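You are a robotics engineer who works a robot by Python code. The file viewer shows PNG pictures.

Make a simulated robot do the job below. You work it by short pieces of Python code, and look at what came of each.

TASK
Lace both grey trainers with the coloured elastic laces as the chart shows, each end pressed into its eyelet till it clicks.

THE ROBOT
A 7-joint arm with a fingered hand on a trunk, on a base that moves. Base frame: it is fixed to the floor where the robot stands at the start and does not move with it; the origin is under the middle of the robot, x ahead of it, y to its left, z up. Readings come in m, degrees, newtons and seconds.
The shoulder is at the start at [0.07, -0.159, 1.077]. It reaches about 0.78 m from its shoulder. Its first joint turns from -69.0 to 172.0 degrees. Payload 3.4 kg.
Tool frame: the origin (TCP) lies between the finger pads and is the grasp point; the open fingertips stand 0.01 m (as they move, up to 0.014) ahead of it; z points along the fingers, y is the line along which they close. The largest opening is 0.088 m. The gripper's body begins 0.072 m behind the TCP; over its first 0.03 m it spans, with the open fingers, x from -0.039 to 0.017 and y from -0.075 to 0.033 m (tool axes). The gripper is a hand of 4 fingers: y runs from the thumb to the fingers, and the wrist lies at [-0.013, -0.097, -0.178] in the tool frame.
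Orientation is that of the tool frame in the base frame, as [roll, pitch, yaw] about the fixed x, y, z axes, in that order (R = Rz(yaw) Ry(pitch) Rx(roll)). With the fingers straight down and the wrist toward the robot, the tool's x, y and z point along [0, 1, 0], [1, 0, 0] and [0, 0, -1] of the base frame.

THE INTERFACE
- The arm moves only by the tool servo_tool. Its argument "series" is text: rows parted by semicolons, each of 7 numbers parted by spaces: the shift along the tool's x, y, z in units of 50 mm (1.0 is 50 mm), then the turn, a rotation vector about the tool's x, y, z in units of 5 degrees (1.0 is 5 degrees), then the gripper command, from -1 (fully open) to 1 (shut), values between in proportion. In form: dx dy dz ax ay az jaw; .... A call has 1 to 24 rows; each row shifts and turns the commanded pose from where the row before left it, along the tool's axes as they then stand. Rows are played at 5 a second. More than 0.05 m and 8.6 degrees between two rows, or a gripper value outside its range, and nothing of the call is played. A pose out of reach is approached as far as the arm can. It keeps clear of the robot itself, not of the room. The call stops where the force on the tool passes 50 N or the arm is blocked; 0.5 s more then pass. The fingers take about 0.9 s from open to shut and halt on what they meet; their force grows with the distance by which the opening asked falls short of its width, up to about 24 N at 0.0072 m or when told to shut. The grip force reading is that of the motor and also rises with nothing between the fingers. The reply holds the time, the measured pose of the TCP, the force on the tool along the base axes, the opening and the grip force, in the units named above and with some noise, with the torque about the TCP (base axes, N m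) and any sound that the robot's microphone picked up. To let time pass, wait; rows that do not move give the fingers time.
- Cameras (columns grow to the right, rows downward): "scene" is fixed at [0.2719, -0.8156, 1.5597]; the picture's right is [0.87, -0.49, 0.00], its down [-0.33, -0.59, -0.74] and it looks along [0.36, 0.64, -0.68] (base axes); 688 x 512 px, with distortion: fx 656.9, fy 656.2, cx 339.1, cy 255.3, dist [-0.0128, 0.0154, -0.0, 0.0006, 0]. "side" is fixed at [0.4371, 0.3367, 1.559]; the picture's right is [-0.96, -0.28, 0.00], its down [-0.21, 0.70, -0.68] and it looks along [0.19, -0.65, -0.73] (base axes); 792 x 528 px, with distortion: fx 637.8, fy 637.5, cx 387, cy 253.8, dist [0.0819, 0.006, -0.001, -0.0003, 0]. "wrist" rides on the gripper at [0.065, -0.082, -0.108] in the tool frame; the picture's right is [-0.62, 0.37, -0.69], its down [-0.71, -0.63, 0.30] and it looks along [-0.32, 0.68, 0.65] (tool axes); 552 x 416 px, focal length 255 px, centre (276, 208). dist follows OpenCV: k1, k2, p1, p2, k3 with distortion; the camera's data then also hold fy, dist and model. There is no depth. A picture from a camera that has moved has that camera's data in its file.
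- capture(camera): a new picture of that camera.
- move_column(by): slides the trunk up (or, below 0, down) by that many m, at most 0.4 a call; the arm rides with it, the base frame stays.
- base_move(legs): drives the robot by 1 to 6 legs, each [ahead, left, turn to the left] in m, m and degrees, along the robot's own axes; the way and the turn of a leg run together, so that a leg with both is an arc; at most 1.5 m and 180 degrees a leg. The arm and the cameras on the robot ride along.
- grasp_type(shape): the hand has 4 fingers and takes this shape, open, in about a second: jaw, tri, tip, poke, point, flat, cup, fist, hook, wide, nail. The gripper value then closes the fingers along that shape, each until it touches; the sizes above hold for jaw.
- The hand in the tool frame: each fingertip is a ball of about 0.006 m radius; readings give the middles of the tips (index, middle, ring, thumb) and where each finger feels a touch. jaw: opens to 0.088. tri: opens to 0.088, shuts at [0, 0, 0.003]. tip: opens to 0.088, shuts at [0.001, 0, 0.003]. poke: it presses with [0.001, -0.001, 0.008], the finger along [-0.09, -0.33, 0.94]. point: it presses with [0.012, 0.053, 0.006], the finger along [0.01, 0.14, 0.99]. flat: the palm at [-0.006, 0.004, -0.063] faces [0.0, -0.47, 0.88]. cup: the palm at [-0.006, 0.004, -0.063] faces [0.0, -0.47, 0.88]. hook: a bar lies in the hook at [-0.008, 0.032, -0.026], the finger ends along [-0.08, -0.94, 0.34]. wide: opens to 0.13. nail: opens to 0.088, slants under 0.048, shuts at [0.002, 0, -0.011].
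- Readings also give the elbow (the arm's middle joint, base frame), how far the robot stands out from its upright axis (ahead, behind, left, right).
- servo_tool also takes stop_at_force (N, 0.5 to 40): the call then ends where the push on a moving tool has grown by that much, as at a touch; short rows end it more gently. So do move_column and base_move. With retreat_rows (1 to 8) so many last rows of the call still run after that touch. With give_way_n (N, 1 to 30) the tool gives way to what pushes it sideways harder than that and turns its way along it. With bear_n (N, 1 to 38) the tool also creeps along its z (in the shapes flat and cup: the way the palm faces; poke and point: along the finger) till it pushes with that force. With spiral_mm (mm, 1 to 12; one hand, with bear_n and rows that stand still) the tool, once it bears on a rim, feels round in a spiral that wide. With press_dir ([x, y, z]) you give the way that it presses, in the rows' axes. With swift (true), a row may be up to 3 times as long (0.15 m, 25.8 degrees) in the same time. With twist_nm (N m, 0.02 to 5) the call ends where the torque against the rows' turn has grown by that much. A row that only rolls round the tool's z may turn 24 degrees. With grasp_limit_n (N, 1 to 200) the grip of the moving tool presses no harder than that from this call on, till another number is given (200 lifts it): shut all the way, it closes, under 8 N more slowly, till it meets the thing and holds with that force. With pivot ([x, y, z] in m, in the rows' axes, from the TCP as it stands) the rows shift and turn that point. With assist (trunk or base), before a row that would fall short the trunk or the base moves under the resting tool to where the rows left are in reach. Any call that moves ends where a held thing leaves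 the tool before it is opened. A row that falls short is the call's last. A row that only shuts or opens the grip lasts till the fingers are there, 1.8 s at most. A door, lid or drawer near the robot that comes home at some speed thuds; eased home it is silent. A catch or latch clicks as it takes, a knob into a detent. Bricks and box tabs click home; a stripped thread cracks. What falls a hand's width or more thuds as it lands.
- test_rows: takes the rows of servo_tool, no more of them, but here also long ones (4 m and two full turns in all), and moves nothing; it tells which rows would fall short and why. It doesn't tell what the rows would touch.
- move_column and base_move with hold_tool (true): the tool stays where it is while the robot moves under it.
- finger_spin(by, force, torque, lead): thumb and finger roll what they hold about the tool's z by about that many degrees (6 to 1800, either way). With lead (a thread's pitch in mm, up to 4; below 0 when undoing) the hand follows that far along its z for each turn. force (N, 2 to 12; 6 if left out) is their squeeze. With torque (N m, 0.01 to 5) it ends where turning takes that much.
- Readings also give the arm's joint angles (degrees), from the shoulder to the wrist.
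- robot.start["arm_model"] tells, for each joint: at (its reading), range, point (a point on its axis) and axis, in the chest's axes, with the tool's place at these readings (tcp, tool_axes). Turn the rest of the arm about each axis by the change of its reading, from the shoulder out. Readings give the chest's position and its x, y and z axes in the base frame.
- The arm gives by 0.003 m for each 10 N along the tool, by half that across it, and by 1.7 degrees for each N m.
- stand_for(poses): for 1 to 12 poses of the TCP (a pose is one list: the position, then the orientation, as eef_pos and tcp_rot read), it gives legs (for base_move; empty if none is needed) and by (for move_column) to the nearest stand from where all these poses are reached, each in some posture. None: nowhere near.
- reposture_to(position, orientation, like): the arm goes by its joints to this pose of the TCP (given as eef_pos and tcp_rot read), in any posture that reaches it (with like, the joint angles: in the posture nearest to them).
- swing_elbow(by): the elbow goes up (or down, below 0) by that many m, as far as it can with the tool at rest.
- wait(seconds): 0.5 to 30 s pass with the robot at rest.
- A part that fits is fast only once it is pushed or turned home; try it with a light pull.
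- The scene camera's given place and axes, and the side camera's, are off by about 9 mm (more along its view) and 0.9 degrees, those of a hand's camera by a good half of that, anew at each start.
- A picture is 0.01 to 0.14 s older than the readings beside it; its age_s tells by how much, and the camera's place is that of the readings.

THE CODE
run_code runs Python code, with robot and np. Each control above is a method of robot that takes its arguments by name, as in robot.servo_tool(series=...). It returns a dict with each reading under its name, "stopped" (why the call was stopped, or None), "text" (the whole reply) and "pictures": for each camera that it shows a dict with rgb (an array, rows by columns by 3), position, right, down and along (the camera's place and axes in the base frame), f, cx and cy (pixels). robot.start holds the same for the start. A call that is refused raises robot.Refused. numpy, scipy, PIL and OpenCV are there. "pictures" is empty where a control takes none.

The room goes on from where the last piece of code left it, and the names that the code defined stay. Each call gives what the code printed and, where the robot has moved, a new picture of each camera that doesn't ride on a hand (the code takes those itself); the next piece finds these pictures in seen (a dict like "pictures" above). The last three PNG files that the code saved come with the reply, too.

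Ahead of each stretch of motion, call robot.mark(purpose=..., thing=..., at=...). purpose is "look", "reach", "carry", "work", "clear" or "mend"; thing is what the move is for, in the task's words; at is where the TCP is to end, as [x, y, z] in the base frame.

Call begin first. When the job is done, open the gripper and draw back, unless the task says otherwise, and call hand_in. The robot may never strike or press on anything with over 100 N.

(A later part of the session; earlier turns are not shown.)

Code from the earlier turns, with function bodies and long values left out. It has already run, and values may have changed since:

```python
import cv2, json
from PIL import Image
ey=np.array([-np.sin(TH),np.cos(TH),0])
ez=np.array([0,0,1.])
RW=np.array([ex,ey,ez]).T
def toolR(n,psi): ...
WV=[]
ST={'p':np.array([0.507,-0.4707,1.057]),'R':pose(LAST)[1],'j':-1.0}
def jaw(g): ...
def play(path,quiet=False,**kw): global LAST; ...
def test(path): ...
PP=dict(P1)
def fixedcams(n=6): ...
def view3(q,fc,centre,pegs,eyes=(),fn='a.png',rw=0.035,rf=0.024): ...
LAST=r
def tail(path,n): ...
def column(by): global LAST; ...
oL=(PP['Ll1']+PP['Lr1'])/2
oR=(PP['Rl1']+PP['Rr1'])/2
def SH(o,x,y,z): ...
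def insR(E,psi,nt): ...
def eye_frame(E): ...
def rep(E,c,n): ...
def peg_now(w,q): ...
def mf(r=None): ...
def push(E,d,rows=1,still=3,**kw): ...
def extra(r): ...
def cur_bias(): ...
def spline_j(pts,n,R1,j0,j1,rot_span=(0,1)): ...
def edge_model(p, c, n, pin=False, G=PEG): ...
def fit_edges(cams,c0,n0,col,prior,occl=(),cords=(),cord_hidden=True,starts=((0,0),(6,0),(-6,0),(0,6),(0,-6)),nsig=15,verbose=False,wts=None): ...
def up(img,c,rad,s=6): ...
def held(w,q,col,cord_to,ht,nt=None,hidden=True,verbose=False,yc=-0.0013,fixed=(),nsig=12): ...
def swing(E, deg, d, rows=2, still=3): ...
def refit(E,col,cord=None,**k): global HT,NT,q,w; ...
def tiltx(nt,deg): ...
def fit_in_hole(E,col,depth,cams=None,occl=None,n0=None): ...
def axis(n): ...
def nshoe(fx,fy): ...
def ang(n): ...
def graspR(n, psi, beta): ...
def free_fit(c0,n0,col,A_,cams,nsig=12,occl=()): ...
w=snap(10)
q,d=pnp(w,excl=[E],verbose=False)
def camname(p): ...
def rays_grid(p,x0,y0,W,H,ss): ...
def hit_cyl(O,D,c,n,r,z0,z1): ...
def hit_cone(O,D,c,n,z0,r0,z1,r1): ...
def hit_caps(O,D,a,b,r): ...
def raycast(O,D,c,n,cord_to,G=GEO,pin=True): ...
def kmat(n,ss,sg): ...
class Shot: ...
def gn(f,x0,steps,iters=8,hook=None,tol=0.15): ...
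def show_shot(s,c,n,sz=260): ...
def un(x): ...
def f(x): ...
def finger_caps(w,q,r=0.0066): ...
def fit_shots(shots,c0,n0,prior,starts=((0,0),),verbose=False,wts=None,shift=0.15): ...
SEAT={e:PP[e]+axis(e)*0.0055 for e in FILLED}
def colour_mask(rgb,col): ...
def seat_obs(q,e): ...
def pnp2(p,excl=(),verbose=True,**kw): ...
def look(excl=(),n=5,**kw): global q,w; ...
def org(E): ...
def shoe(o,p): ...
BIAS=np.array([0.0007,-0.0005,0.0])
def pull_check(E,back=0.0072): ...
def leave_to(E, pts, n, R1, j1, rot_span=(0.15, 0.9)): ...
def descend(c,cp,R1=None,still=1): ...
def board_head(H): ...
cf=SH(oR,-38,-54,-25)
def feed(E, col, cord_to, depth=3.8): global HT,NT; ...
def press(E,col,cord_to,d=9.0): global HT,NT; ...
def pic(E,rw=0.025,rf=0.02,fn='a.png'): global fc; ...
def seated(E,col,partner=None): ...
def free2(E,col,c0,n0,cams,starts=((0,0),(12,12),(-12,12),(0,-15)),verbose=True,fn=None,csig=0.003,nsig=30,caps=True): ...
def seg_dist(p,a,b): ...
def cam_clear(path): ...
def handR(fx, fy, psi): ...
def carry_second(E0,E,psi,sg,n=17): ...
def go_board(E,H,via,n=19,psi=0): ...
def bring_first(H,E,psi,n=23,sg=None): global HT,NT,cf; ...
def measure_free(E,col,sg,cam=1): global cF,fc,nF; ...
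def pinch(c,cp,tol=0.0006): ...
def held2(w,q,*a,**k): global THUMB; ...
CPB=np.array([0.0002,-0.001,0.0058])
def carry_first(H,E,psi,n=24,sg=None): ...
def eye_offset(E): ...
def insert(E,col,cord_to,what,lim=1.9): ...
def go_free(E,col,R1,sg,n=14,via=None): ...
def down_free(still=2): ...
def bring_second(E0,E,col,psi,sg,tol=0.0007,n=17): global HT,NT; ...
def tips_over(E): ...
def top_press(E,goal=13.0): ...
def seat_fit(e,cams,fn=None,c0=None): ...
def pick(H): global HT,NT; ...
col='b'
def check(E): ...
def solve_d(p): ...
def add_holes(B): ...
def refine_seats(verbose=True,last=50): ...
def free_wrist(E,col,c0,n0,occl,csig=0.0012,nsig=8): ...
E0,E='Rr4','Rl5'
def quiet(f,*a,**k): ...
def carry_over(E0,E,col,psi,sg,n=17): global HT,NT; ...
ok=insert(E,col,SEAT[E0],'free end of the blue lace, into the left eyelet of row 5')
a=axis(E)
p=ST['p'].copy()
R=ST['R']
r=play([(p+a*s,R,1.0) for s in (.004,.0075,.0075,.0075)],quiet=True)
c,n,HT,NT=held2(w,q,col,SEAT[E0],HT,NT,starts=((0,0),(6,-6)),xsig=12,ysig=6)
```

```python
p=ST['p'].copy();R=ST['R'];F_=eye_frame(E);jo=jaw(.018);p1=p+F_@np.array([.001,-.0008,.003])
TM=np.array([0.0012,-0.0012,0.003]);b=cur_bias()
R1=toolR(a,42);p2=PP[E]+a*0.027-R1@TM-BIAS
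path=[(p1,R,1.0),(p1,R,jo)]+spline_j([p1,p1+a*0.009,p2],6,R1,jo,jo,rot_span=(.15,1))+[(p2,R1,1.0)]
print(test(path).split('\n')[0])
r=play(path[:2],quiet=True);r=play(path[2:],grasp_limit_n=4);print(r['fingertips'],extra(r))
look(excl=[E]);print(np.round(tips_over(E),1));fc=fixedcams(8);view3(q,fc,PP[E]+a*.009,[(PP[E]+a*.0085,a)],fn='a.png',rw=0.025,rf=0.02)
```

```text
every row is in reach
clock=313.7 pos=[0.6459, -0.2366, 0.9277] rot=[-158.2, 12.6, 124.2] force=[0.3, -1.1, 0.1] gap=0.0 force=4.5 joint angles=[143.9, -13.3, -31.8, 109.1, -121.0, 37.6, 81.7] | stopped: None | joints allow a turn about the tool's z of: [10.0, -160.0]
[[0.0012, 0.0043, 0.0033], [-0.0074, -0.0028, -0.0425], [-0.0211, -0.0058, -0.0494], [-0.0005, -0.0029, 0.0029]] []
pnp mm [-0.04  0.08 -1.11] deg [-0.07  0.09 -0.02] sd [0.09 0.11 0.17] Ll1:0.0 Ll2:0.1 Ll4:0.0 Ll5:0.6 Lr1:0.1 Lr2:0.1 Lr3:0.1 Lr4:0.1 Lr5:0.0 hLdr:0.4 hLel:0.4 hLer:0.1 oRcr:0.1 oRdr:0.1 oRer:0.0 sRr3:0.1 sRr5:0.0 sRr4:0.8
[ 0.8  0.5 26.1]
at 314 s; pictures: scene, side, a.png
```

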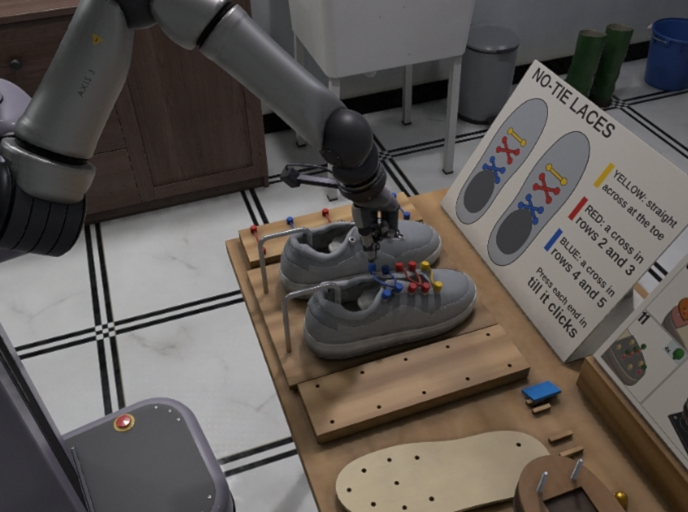

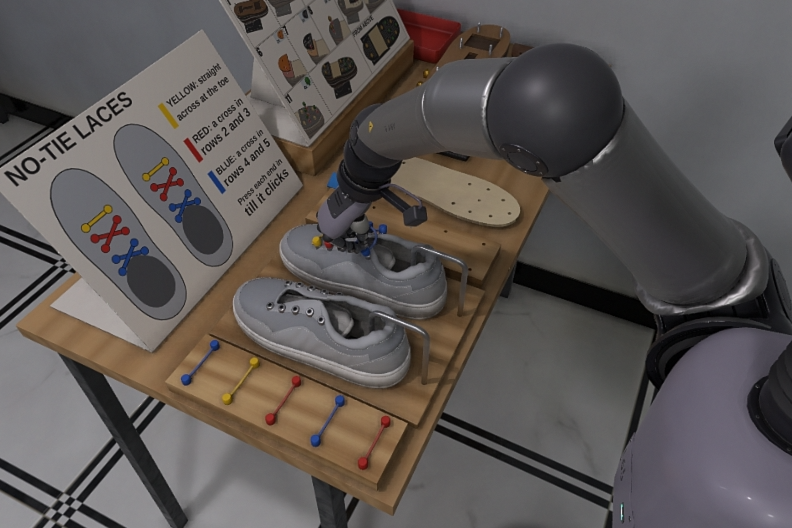

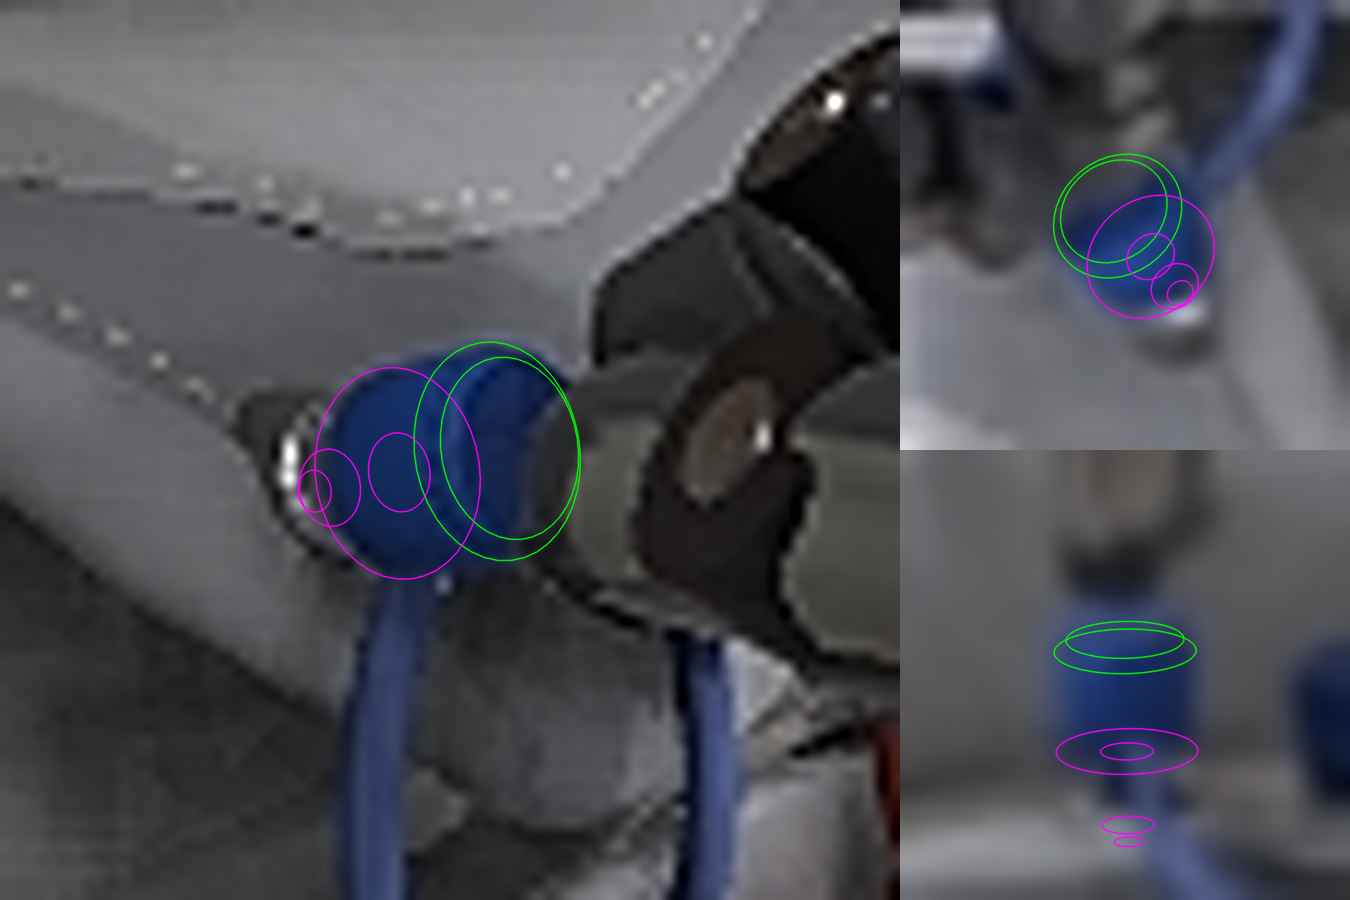

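```python
ok=top_press(E,11.0);print(ok)
fc=fixedcams(8);view3(q,fc,PP[E]+a*.009,[(PP[E]+a*.0054,a)],fn='a.png',rw=0.025,rf=0.02)
```

```text
top press [-0.7  -0.7   6.74] None ['heard: snap'] [0.0018, 0.0049, 0.0038] [-0.0011, -0.0031, 0.0041] [None, None, None, [0.0, -0.0023, 0.0067]]
tips [ 1.1  1.2 15.6]
True
at 315 s; pictures: scene, side, a.png
```

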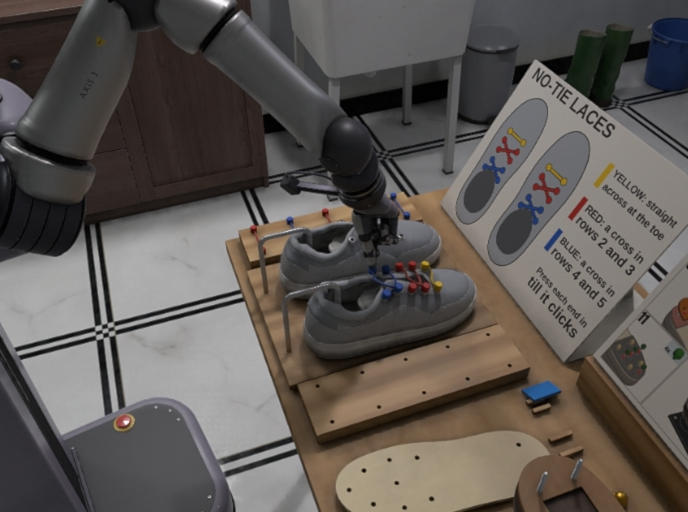

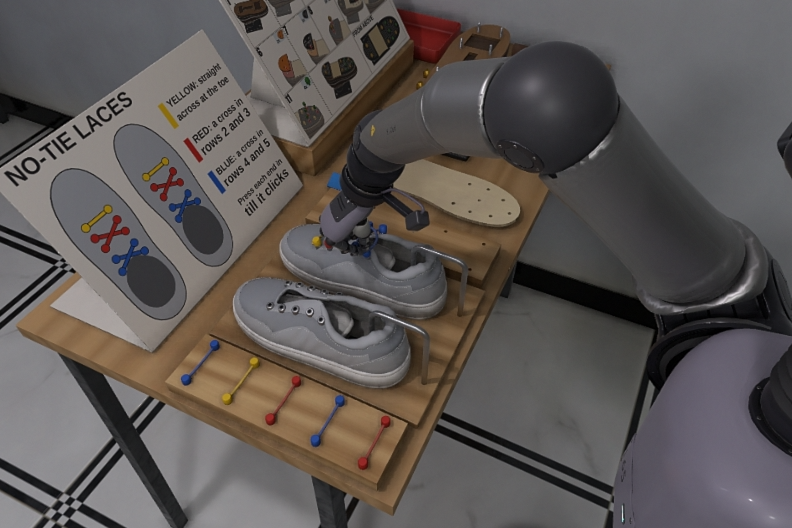

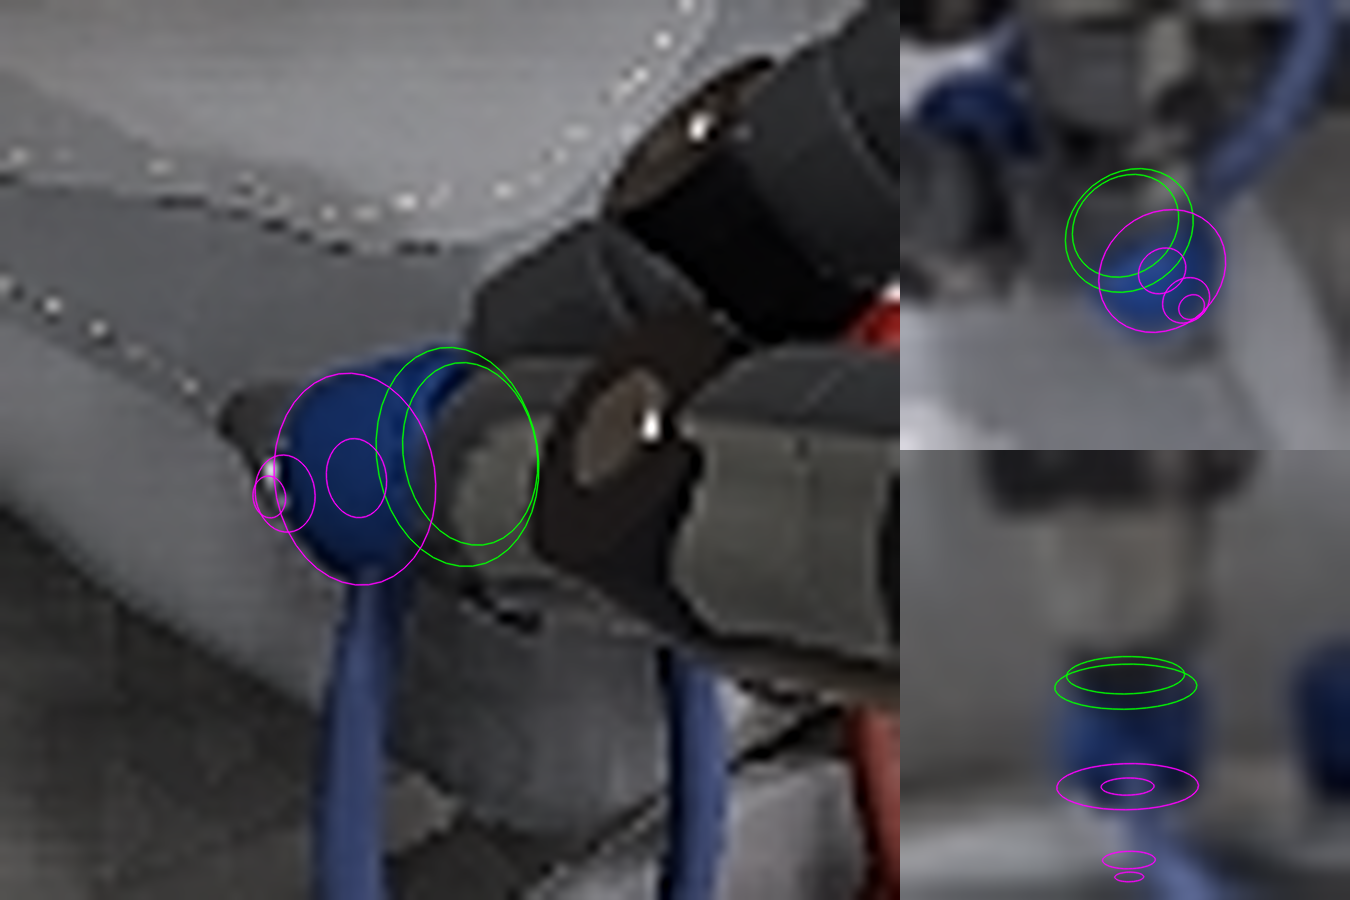

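```python
r=push(E,[-.5,-.6,-2.2],rows=1,still=2);seated(E,col,E0)
E2='Rr4';a=axis(E);a2=axis(E2);p=ST['p'].copy();R=ST['R'];R1=toolR(a2,25);ft=np.array(r['fingertips']);TM=(ft[0]+ft[3])/2
p2=PP[E2]+a2*0.0245-R1@TM-BIAS
path=tail(spline_j([p,p+a*0.010,p+a*0.018-ey*0.003,SH(oR,-70,0,48),p2+a2*0.004+ey*0.004,p2],12,R1,1.0,1.0,rot_span=(.2,.95)),1)
print(test(path).split('\n')[0],cam_clear(path))
robot.mark(purpose='work',thing='blue lace end in the right eyelet of row 4, pressed fully home',at=list(p2-a2*0.008))
r=play(path);look(excl=[E2]);print(np.round(tips_over(E2),1))
print(top_press(E2,9.5))
fc=fixedcams(8);view3(q,fc,PP[E2]+a2*.009,[(PP[E2]+a2*.0054,a2)],fn='a.png',rw=0.025,rf=0.02)
```

```text
push [-0.5 -0.6 -2.2] F [-0.79  0.24  9.99] grip 3.5 0.0 None ['touch: [-, -, -, [0.0001, -0.0017, 0.0059]]']
every row is in reach 119
clock=318.9 pos=[0.651, -0.3032, 0.9263] rot=[174.3, -20.2, 105.9] force=[-0.1, -0.2, -0.7] gap=0.0 force=4.2 joint angles=[144.7, 24.1, -37.0, 96.3, -112.9, 56.2, 82.1] | stopped: None | joints allow a turn about the tool's z of: [80.0, -100.0]
pnp mm [-1.1  -0.87  0.74] deg [-0.01 -0.09  0.05] sd [0.12 0.13 0.14] Ll1:0.1 Lr1:0.0 Lr2:0.0 Lr3:0.1 Lr4:0.1 Lr5:0.1 hLcl:0.1 hLdl:0.0 hLel:0.1 oRcl:0.0 oRdl:0.1 oRdr:0.0 oRer:0.1 sRl1:0.3 sRl2:0.2 sRl3:0.4 sRr5:0.1 sRl4:0.6 sRl5:0.2
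[-0.7  0.6 25.7]
top press [-0.16 -0.09 12.62] None [] [0.0012, 0.0065, 0.004] [-0.0011, -0.0017, 0.0027] [[0.0012, 0.0052, 0.0078], None, None, [-0.0001, -0.0009, 0.0061]]
tips [ 1.3 -0.4 15.1]
False
at 320 s; pictures: scene, side, a.png
```

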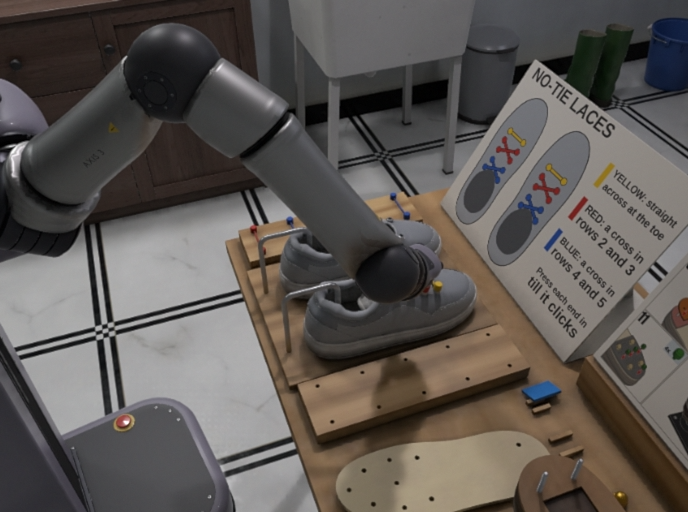

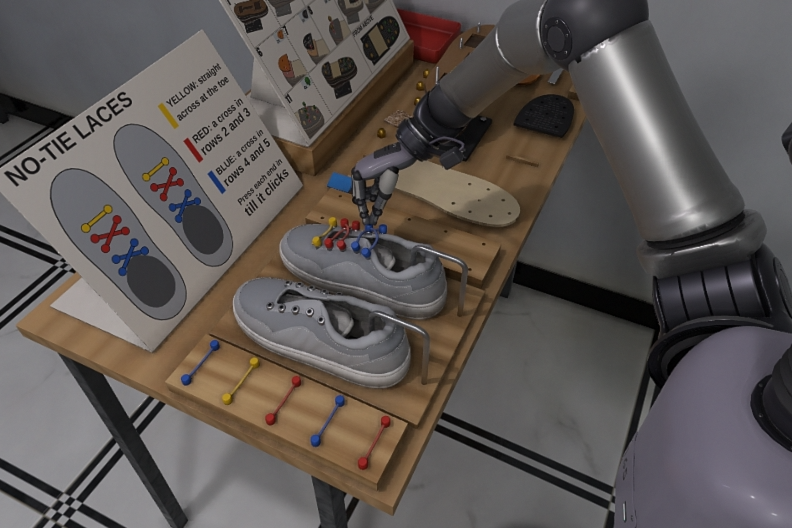

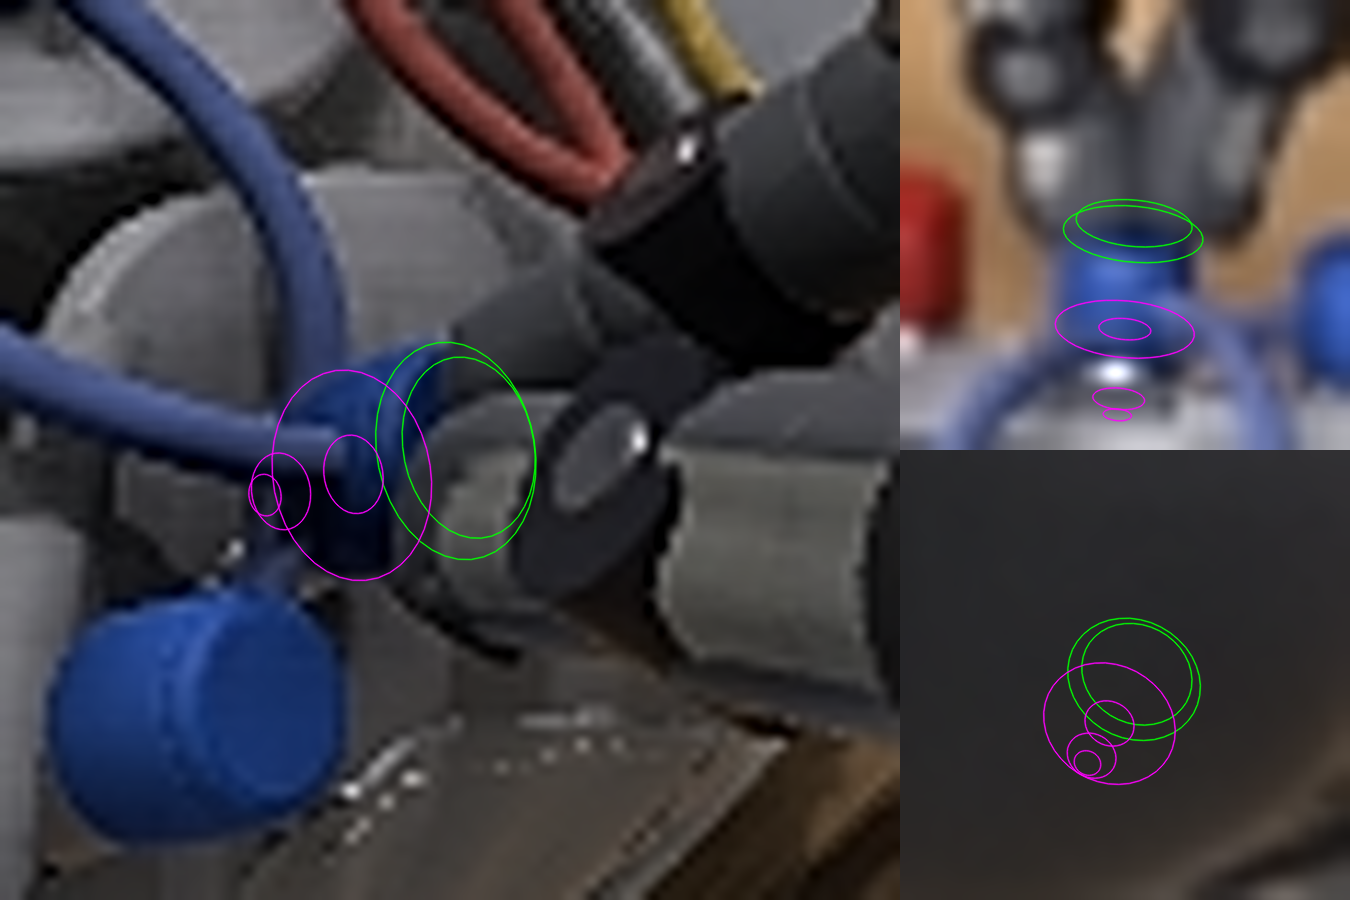

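```python
for p_ in WV[:-1]:
    if 'ob' in p_: p_['ob'].pop('sRr4',None)
SEAT['Rr4']=PP['Rr4']+axis('Rr4')*0.0054
def key_poses(H,E0,E,psi0,psi1):
    ht=np.array([0.001,-0.001,0.005]);P=lambda c,R:(c-R@ht,R,0.5);o=oL;h=(PP[H]-o)@RW*1000;e=(PP[E0]-o)@RW*1000;R0=toolR(ez,0)
    Rw=handR(0,22,2);nt=Rw.T@nshoe(0,-14);cw=SH(o,e[0],54,e[2]-48)
    R1=insR(E0,psi0,np.array([0,0,-1.]));R2=insR(E,psi1,nt)
    return [P(PP[H]+ez*.05,R0),P(PP[H],R0),P(SH(o,h[0],81,35),R0),P(PP[E0]+axis(E0)*.02,R1),P(PP[E0]-axis(E0)*.003,R1),P(cw+ez*.05,Rw),P(cw,Rw),P(cw+ez*.07,Rw),P(PP[E]+axis(E)*.02,R2),P(PP[E]-axis(E)*.003,R2),P(PP[E]+axis(E)*.04,R2)]
plan=[('hLdl','Ll1','Lr1'),('hLcl','Ll3','Lr2'),('hLal','Ll2','Lr3'),('hLbl','Ll5','Lr4'),('hLel','Ll4','Lr5')]
import re
def short(t):
    return 'ok' if t.startswith('every') else re.sub(r'another posture.*','',t.split('\n')[0])[17:150]
for sh in ((0,0,0),(0,0,.1),(0,.13,0),(0,.22,0),(0,.22,.08),(0.02,.30,0)):
    print('stand shifted by',sh)
    for psi0 in (-42,42):
        print('  ',psi0,[short(test([(p_-np.array(sh),R_,j_) for p_,R_,j_ in key_poses(*k_,psi0,45)])) for k_ in plan])
```

```text
stand shifted by (0, 0, 0)
   -42 ['ok', 'ok', ' row 3 (row 3: joint 4 at its end (1 is at the shoulder); short by 0.037 m and 0.0 degrees; ', 'ok', " row 1, 2, 3, 4, 5, 6, 7, 8, 9 (row 1: the arm would meet the robot's body; short by 0.033 m and 4.0 degrees; "]
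   42 ['ok', 'ok', ' row 3 (row 3: joint 4 at its end (1 is at the shoulder); short by 0.037 m and 0.0 degrees; ', 'ok', " row 1, 2, 3, 6, 7, 8, 9 (row 1: the arm would meet the robot's body; short by 0.033 m and 4.0 degrees; "]
stand shifted by (0, 0, 0.1)
   -42 ['ok', 'ok', 'ok', 'ok', 'ok']
   42 ['ok', 'ok', 'ok', 'ok', 'ok']
stand shifted by (0, 0.13, 0)
   -42 ['ok', 'ok', ' row 1, 3 (row 1: joint 4 at its end (1 is at the shoulder); short by 0.024 m and 4.0 degrees; ', 'ok', " row 4, 5, 6 (row 4: the arm would meet the robot's body; short by 0.077 m and 27.0 degrees; "]
   42 ['ok', 'ok', ' row 1, 3 (row 1: joint 4 at its end (1 is at the shoulder); short by 0.024 m and 4.0 degrees; ', 'ok', 'ok']
stand shifted by (0, 0.22, 0)
   -42 ['ok', 'ok', 'ok', 'ok', " row 4, 5, 6 (row 4: the arm would meet the robot's body; short by 0.044 m and 16.0 degrees; "]
   42 ['ok', 'ok', 'ok', 'ok', 'ok']
stand shifted by (0, 0.22, 0.08)
   -42 ['ok', 'ok', 'ok', 'ok', 'ok']
   42 ['ok', 'ok', 'ok', 'ok', 'ok']
stand shifted by (0.02, 0.3, 0)
   -42 ['ok', 'ok', 'ok', 'ok', 'ok']
   42 ['ok', 'ok', 'ok', 'ok', 'ok']
at 320 s; pictures: scene, side
```

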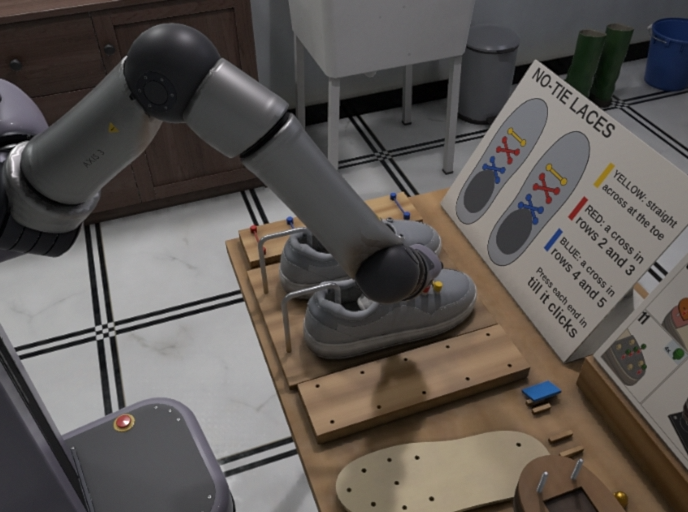

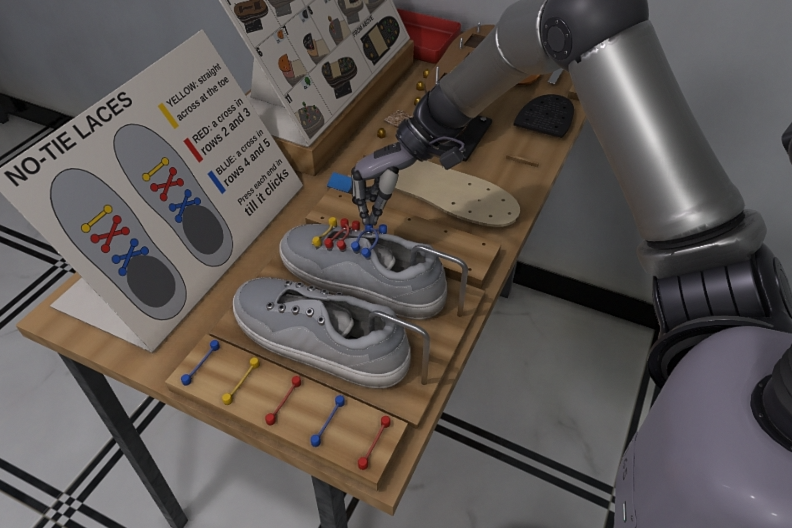

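```python
p=ST['p'].copy();R=ST['R']
robot.mark(purpose='clear',thing='right trainer',at=list(p+a2*0.018+ez*0.1))
r=play([(p+a2*.008,R,1.0),(p+a2*.015,R,1.0),(p+a2*.018,R,jaw(.012))],quiet=True)
r=column(0.10);print(ST['p'],LAST['eef_pos'],LAST['joint angles'],LAST['trunk travel left (down, up)'])
look();fc=fixedcams(10)
H='hLdl';R1=toolR(ez,0);pg=PP[H]-R1@CPB+ez*0.018-BIAS
path=tail(spline_j([ST['p'],SH(oL,-35,0,115),SH(oL,-14,105,45),SH(oL,-7,138,-8),pg],18,R1,ST['j'],jaw(.023),rot_span=(0,.85)),1)
print(test(path).split('\n')[0],cam_clear(path))
Image.fromarray(cv2.resize(np.clip(w['rgb']*1.3,0,255).astype(np.uint8),None,fx=2,fy=2,interpolation=cv2.INTER_CUBIC)).save('a.png')
```

```text
clock=323.3 pos=[0.6506, -0.3049, 1.0258] rot=[174.3, -20.2, 105.8] force=[-1.6, 0.8, -0.2] gap=0.0109 force=0.0 joint angles=[144.7, 24.3, -36.9, 96.1, -113.1, 56.1, 82.2] | stopped: None | 
[ 0.6505 -0.3053  1.0272] [0.6506, -0.3049, 1.0258] [144.7, 24.3, -36.9, 96.1, -113.1, 56.1, 82.2] [-0.81, 0.03]
pnp mm [-0.71 -0.03  0.3 ] deg [-0.03  0.02  0.2 ] sd [0.2  0.23 0.27] Ll1:0.2 Ll2:0.0 Ll3:0.1 Ll4:0.2 Ll5:0.7 Lr1:0.0 Lr2:0.0 Lr3:0.1 Lr4:0.1 Lr5:0.0 hLcl:0.1 hLdl:0.2 hLel:0.2 hLer:0.1 oRcl:0.1 oRdl:0.1 oRdr:0.1 oRel:0.1 oRer:0.1 sRl1:0.3 sRr3:0.1 sRl2:0.2 sRr2:0.4 sRl3:0.1 sRr5:0.2 sRl4:0.1 sRr4:0.4 sRl5:0.3
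every row is in reach 184
at 323 s; pictures: scene, side, a.png
```

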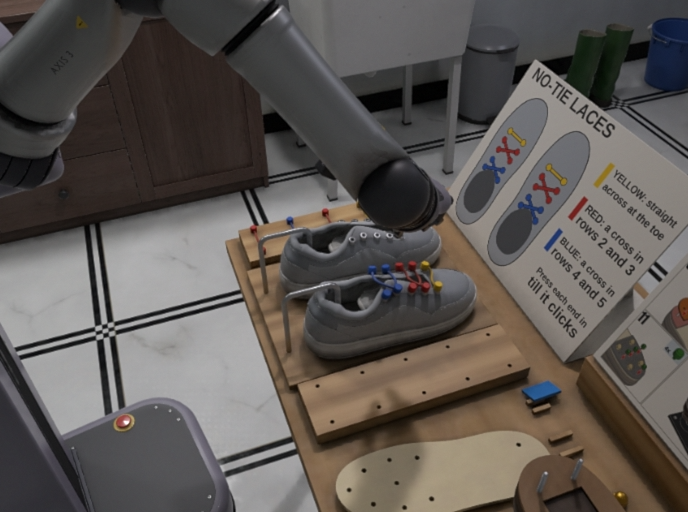

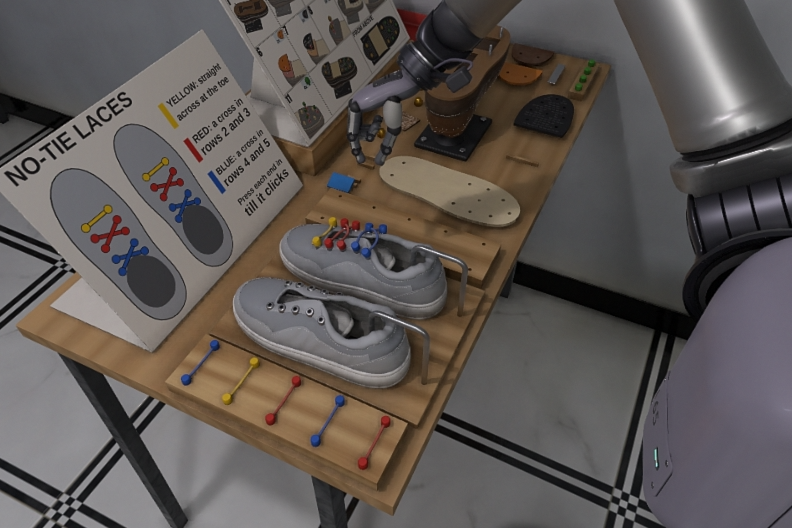

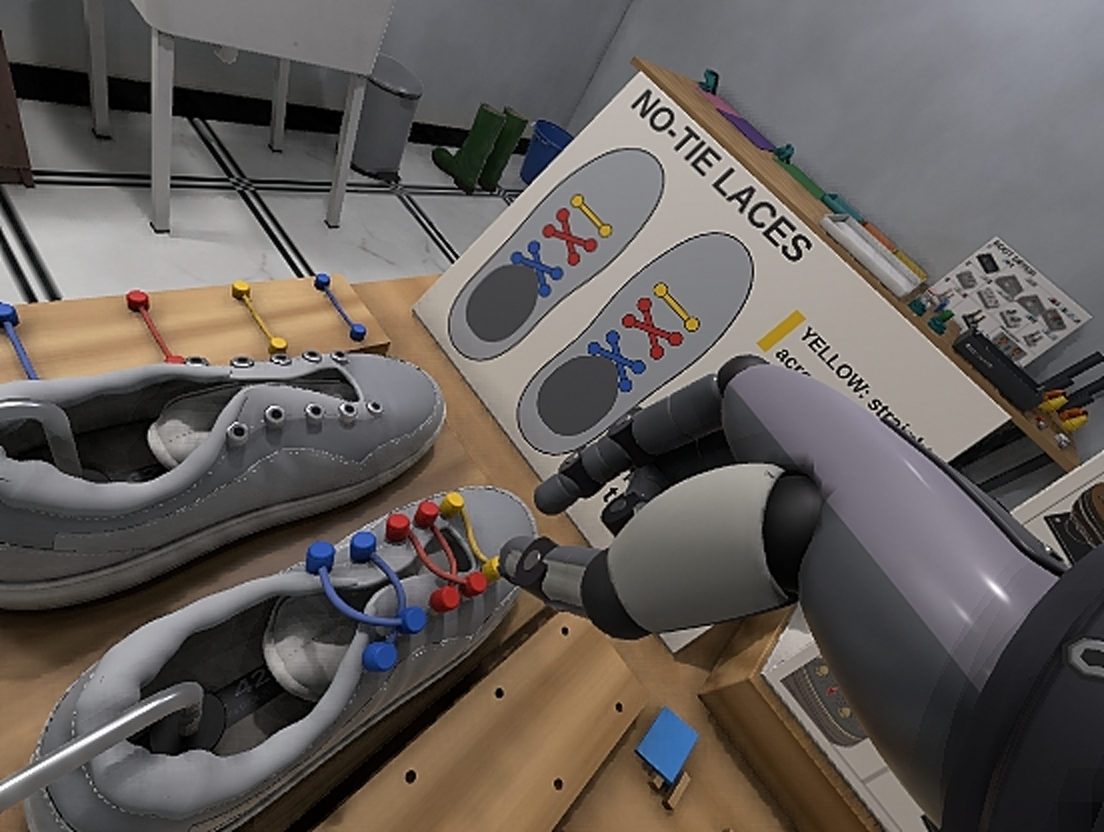

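```python
robot.mark(purpose='reach',thing='yellow lace',at=list(pg-ez*0.018));r=play(path,grasp_limit_n=9);look()
print(np.round(cur_bias()*1000,1))
r=pick(H);fc=fixedcams(6);c,n=peg_now(w,q);view3(q,fc,c,[(c,n)],fn='a.png',rw=0.025,rf=0.02)
```

```text
clock=328.9 pos=[0.7601, -0.0173, 0.8496] rot=[179.9, 0.0, 79.9] force=[0.0, 0.2, 0.1] gap=0.0223 force=0.0 joint angles=[113.4, -3.5, 14.5, 87.8, 62.4, 23.9, -52.3] | stopped: None | joints allow a turn about the tool's z of: [90.0, -110.0]
pnp mm [-1.44 -0.52  0.59] deg [0.03 0.03 0.12] sd [0.12 0.16 0.45] Ll2:0.0 hLcl:0.2 hLdl:0.2
[ 0.3 -0.  -1.6]
hLdl shift [-0.05 -0.31] in tool [-0.52 -0.51 22.23]
to go (tool) [-0.7  0.5 16.7]
[0.1 0.5 1.2] None
pnp mm [-0.69 -1.76  2.07] deg [-0.02 -0.08  0.02] sd [0.11 0.16 0.5 ] hLcl:0.1 hLdl:0.4 hLel:0.5
hLdl shift [ 0.48 -0.57] in tool [0.1  0.78 6.91]
centring by [-0.   1.8  1.1]
pinch 0.0094 8.9 None [] [0.0012, 0.0097, 0.0021] [0.0007, -0.0092, 0.0024] [[0.0009, 0.006, 0.0032], None, None, [0.0005, -0.0059, 0.0021]]
pnp mm [-0.94 -0.22  1.83] deg [-0.02 -0.1  -0.05] sd [0.12 0.16 0.55] hLcl:0.1 hLel:0.1
     121.0 [0.82 0.72 5.76] [0.8 0.6]
at 332 s; pictures: scene, side, a.png
```

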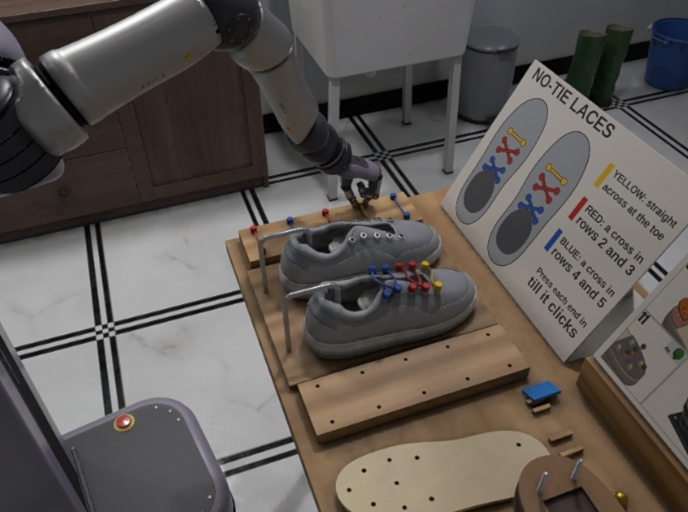

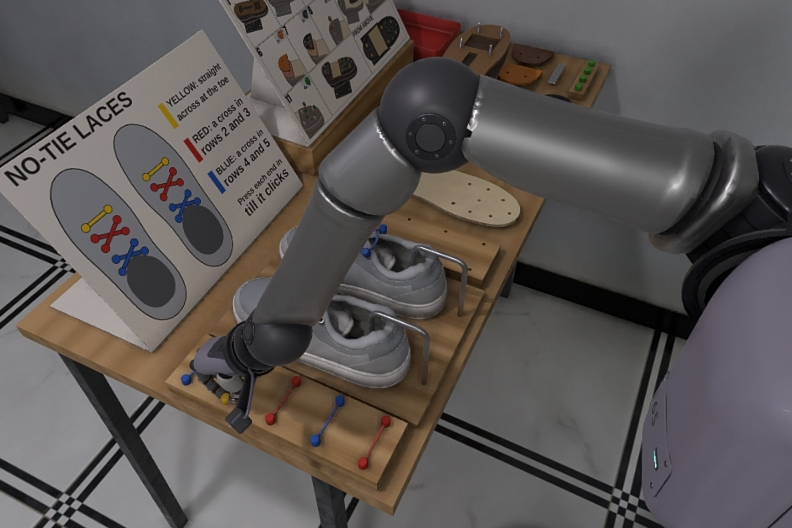

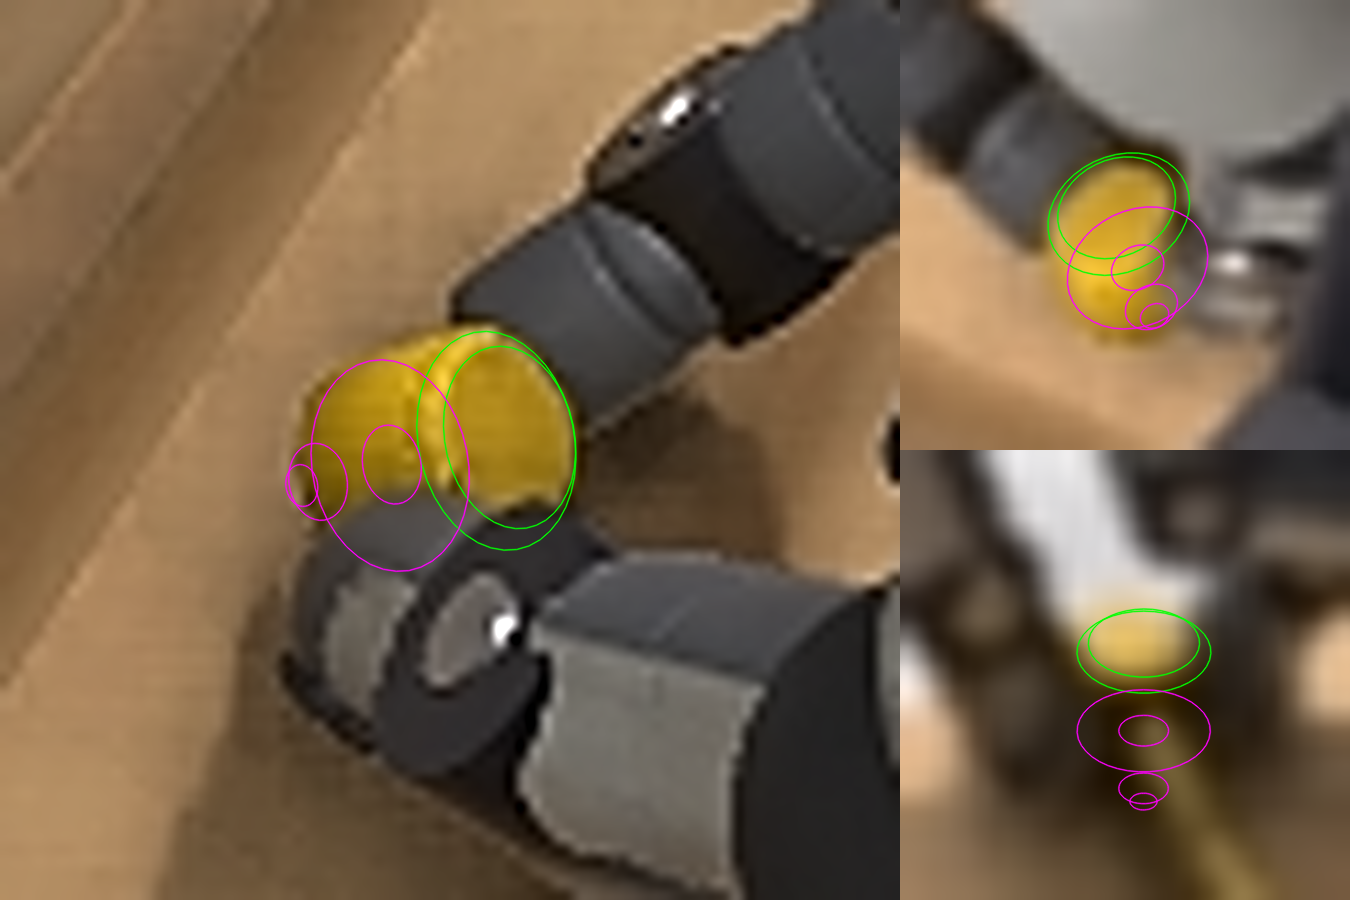

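```python
E='Ll1';col='y'
ok=bring_first(H,E,-42,n=19);add_holes('L')
dE=eye_offset(E)
fc=fixedcams(6);c,n=peg_now(w,q);view3(q,fc,(c+cf)/2,[(c,n)],eyes=[E],fn='a.png',rw=0.055,rf=0.05)
```

```text
every row is in reach camera 182
clock=336.1 pos=[0.7444, -0.1364, 0.9079] rot=[-178.0, 8.0, 37.8] force=[0.9, 0.9, 0.2] gap=0.0094 force=9.0 joint angles=[119.6, 2.5, 12.8, 83.8, 107.6, 47.4, -70.4] | stopped: None | touch: [[0.0021, 0.0062, 0.0025], -, -, [0.002, -0.0059, 0.0018]] / joints allow a turn about the tool's z of: [60.0, -60.0]
[] [0.0012, 0.0097, 0.0021] [0.0008, -0.01, 0.0022]
pnp mm [ 1.34  0.05 -1.21] deg [-0.06  0.04  0.01] sd [0.09 0.12 0.26] Ll2:0.1 Ll3:0.1 Ll4:0.2 Lr1:0.1 Lr3:0.1 hLer:0.1 sRr5:0.2 sRl4:0.2 sRr4:0.4 sRl5:0.3
     138.0 [2.1  0.17 5.09] [-1.7  2.5]
     139.0 [1.92 0.41 5.37] [-1.4  1.7]
     149.4 [2.15 0.08 4.84] [-8.1 12.1]
Ll1 tip (eyelet axes) [0.7  1.16 6.2 ] tilt [ 0.6 -2.7] centre [ 0.8  0.5 19.2]
Ll1 not seen whole
at 338 s; pictures: scene, side, b.png, a.png
```

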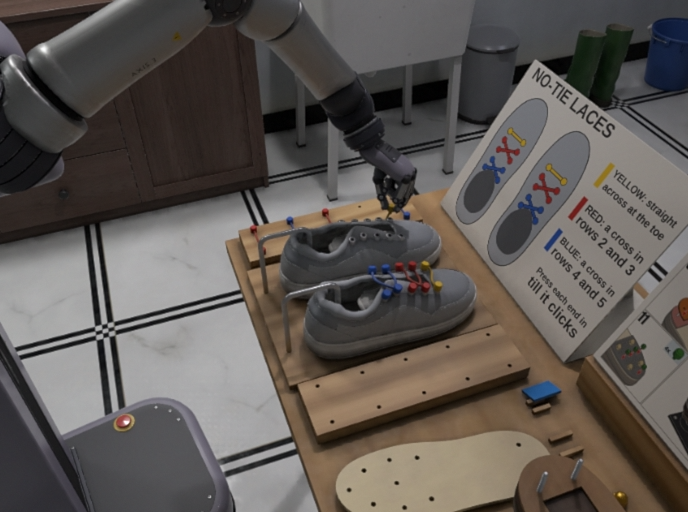

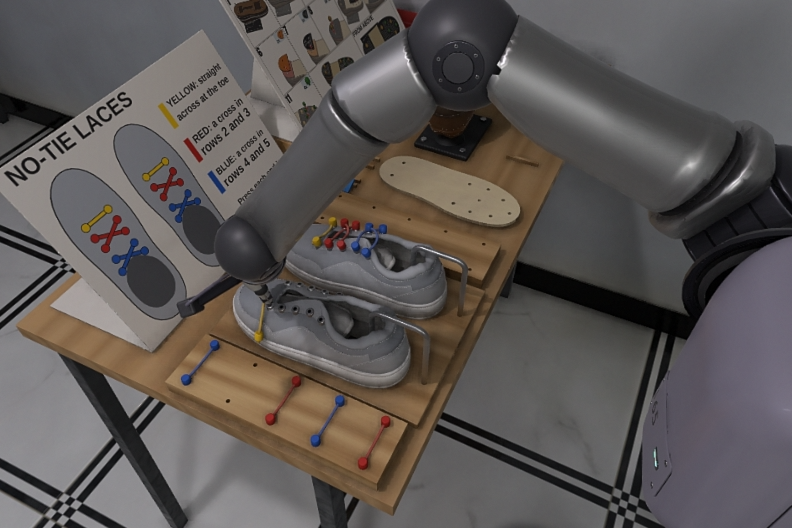

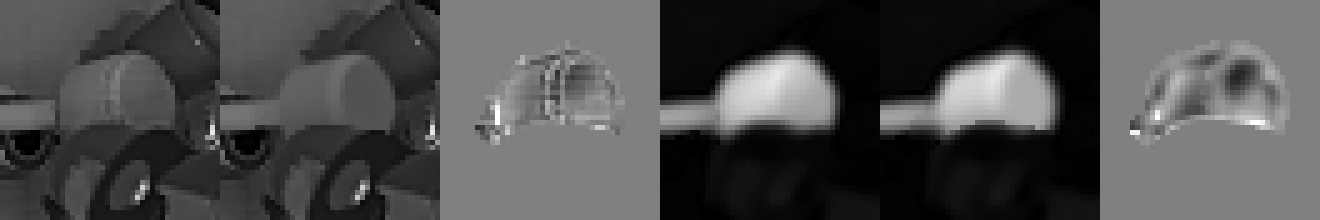

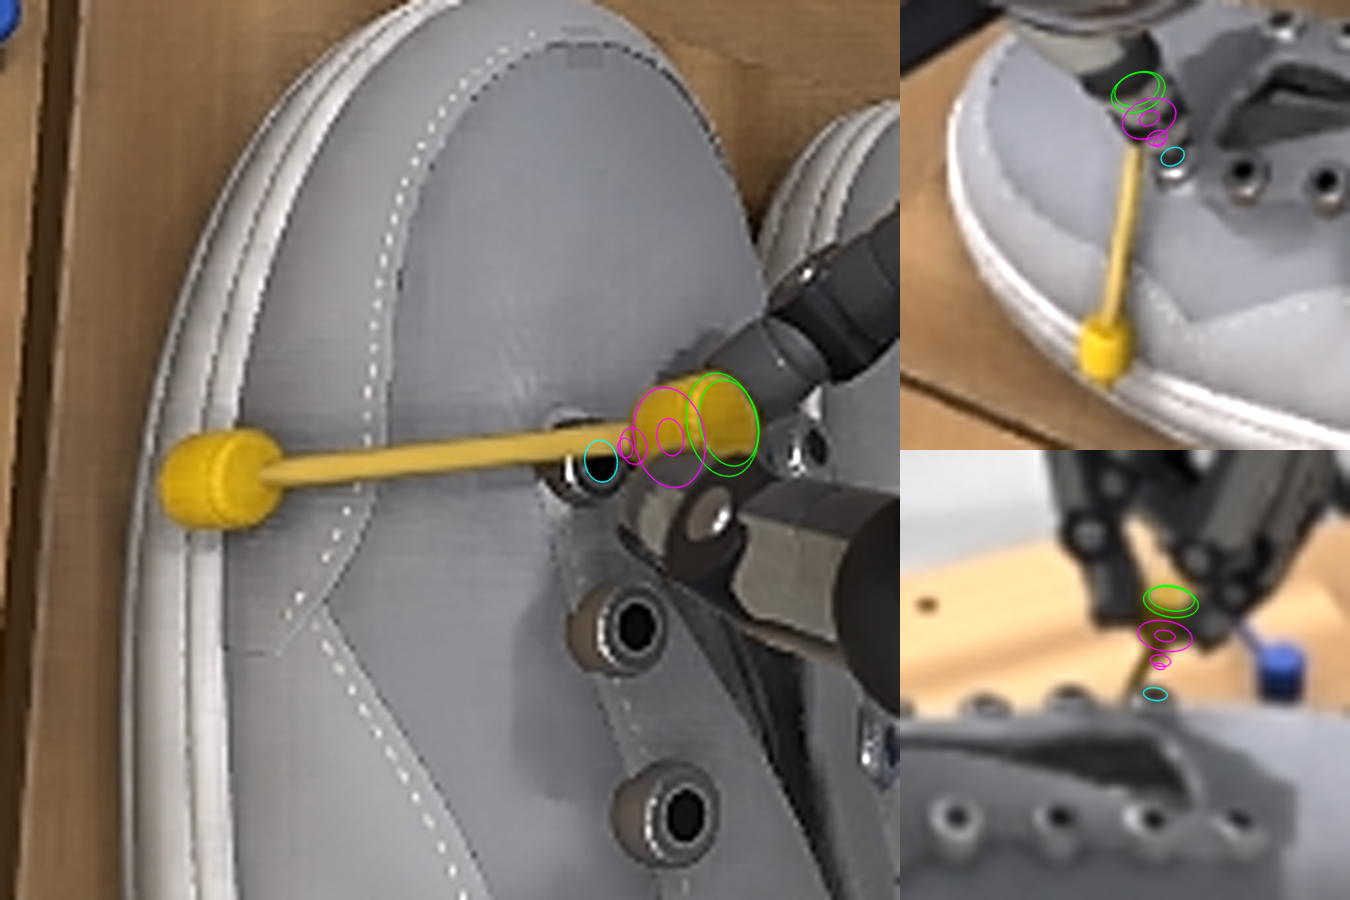

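```python
def check(E):
    F=mf()@axis(E);robot.mark(purpose='work',thing='lace end, light pull to check it',at=list(ST['p']+axis(E)*0.004))
    Fz=pull_check(E,(F*0.5+4.0)/1000)
    if Fz>-0.6: Fz=pull_check(E,(Fz*0.6+1.2)/1000)
    return Fz<-0.6
ok=insert(E,col,cf,'yellow lace end, into the left toe eyelet');print(ok)
if ok:
    seated(E,col);print(check(E));measure_free(E,col,1,cam=0)
else: pic(E)
```

```text
Ll1 tip (eyelet axes) [-1.05  0.82  1.41] tilt [ 0.2 -0.1] centre [-1.   0.8 14.4]
F [-0.46  0.01  3.17] 9.3 0.0092 None [] [0.0012, 0.0097, 0.0021] [0.0003, -0.0094, 0.002]
     140.5 [1.71 0.49 4.84] [-0.1  0.5]
Ll1 tip (eyelet axes) [ 0.37 -1.41 -2.9 ] tilt [-0.2  2.4] centre [ 0.3 -0.9 10.1]
offset from the pinch line 0.96
push [-0.16  0.43 -9.8 ] F [-1.96 -0.61  7.9 ] grip 8.8 0.0094 None ['touch: [[0.0024, 0.0063, 0.003], -, -, [0.0009, -0.0057, 0.002]]', 'heard: snap']
[0.0012, 0.0097, 0.0021] [0.0001, -0.0096, 0.0021]
     176.5 [1.59 0.59 4.  ] [1.4 2.4]
Ll1 tip (eyelet axes) [-0.06 -1.38 -9.01] tilt [2.1 2.1] centre [ 0.4 -0.9  4. ]
True
pull [-0.73 -0.56 -2.38] 8.8 None []
True
pnp mm [ 0.71 -1.   -1.7 ] deg [-0.03  0.13  0.05] sd [0.09 0.11 0.2 ] Ll3:0.3 Ll4:0.1 Lr1:0.0 hLer:0.5 oLdr:0.4 sRl4:0.1 sRr4:0.5 sRl5:0.2
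[  5.1  55.8 -46.3]
     212.6 [  5.2  53.8 -48.1] [  1.6 -12.9] 62.2
     213.7 [  5.2  54.  -47.8] [  1.8 -12.9] 61.9
     214.0 [  5.2  54.  -47.8] [  1.8 -12.4] 62.0
     218.7 [  5.1  54.6 -47.1] [ 0.3 -3.5] 61.7
     219.1 [  5.1  54.6 -47.1] [ 0.2 -2. ] 61.7
at 342 s; pictures: scene, side, b.png, a.png
```

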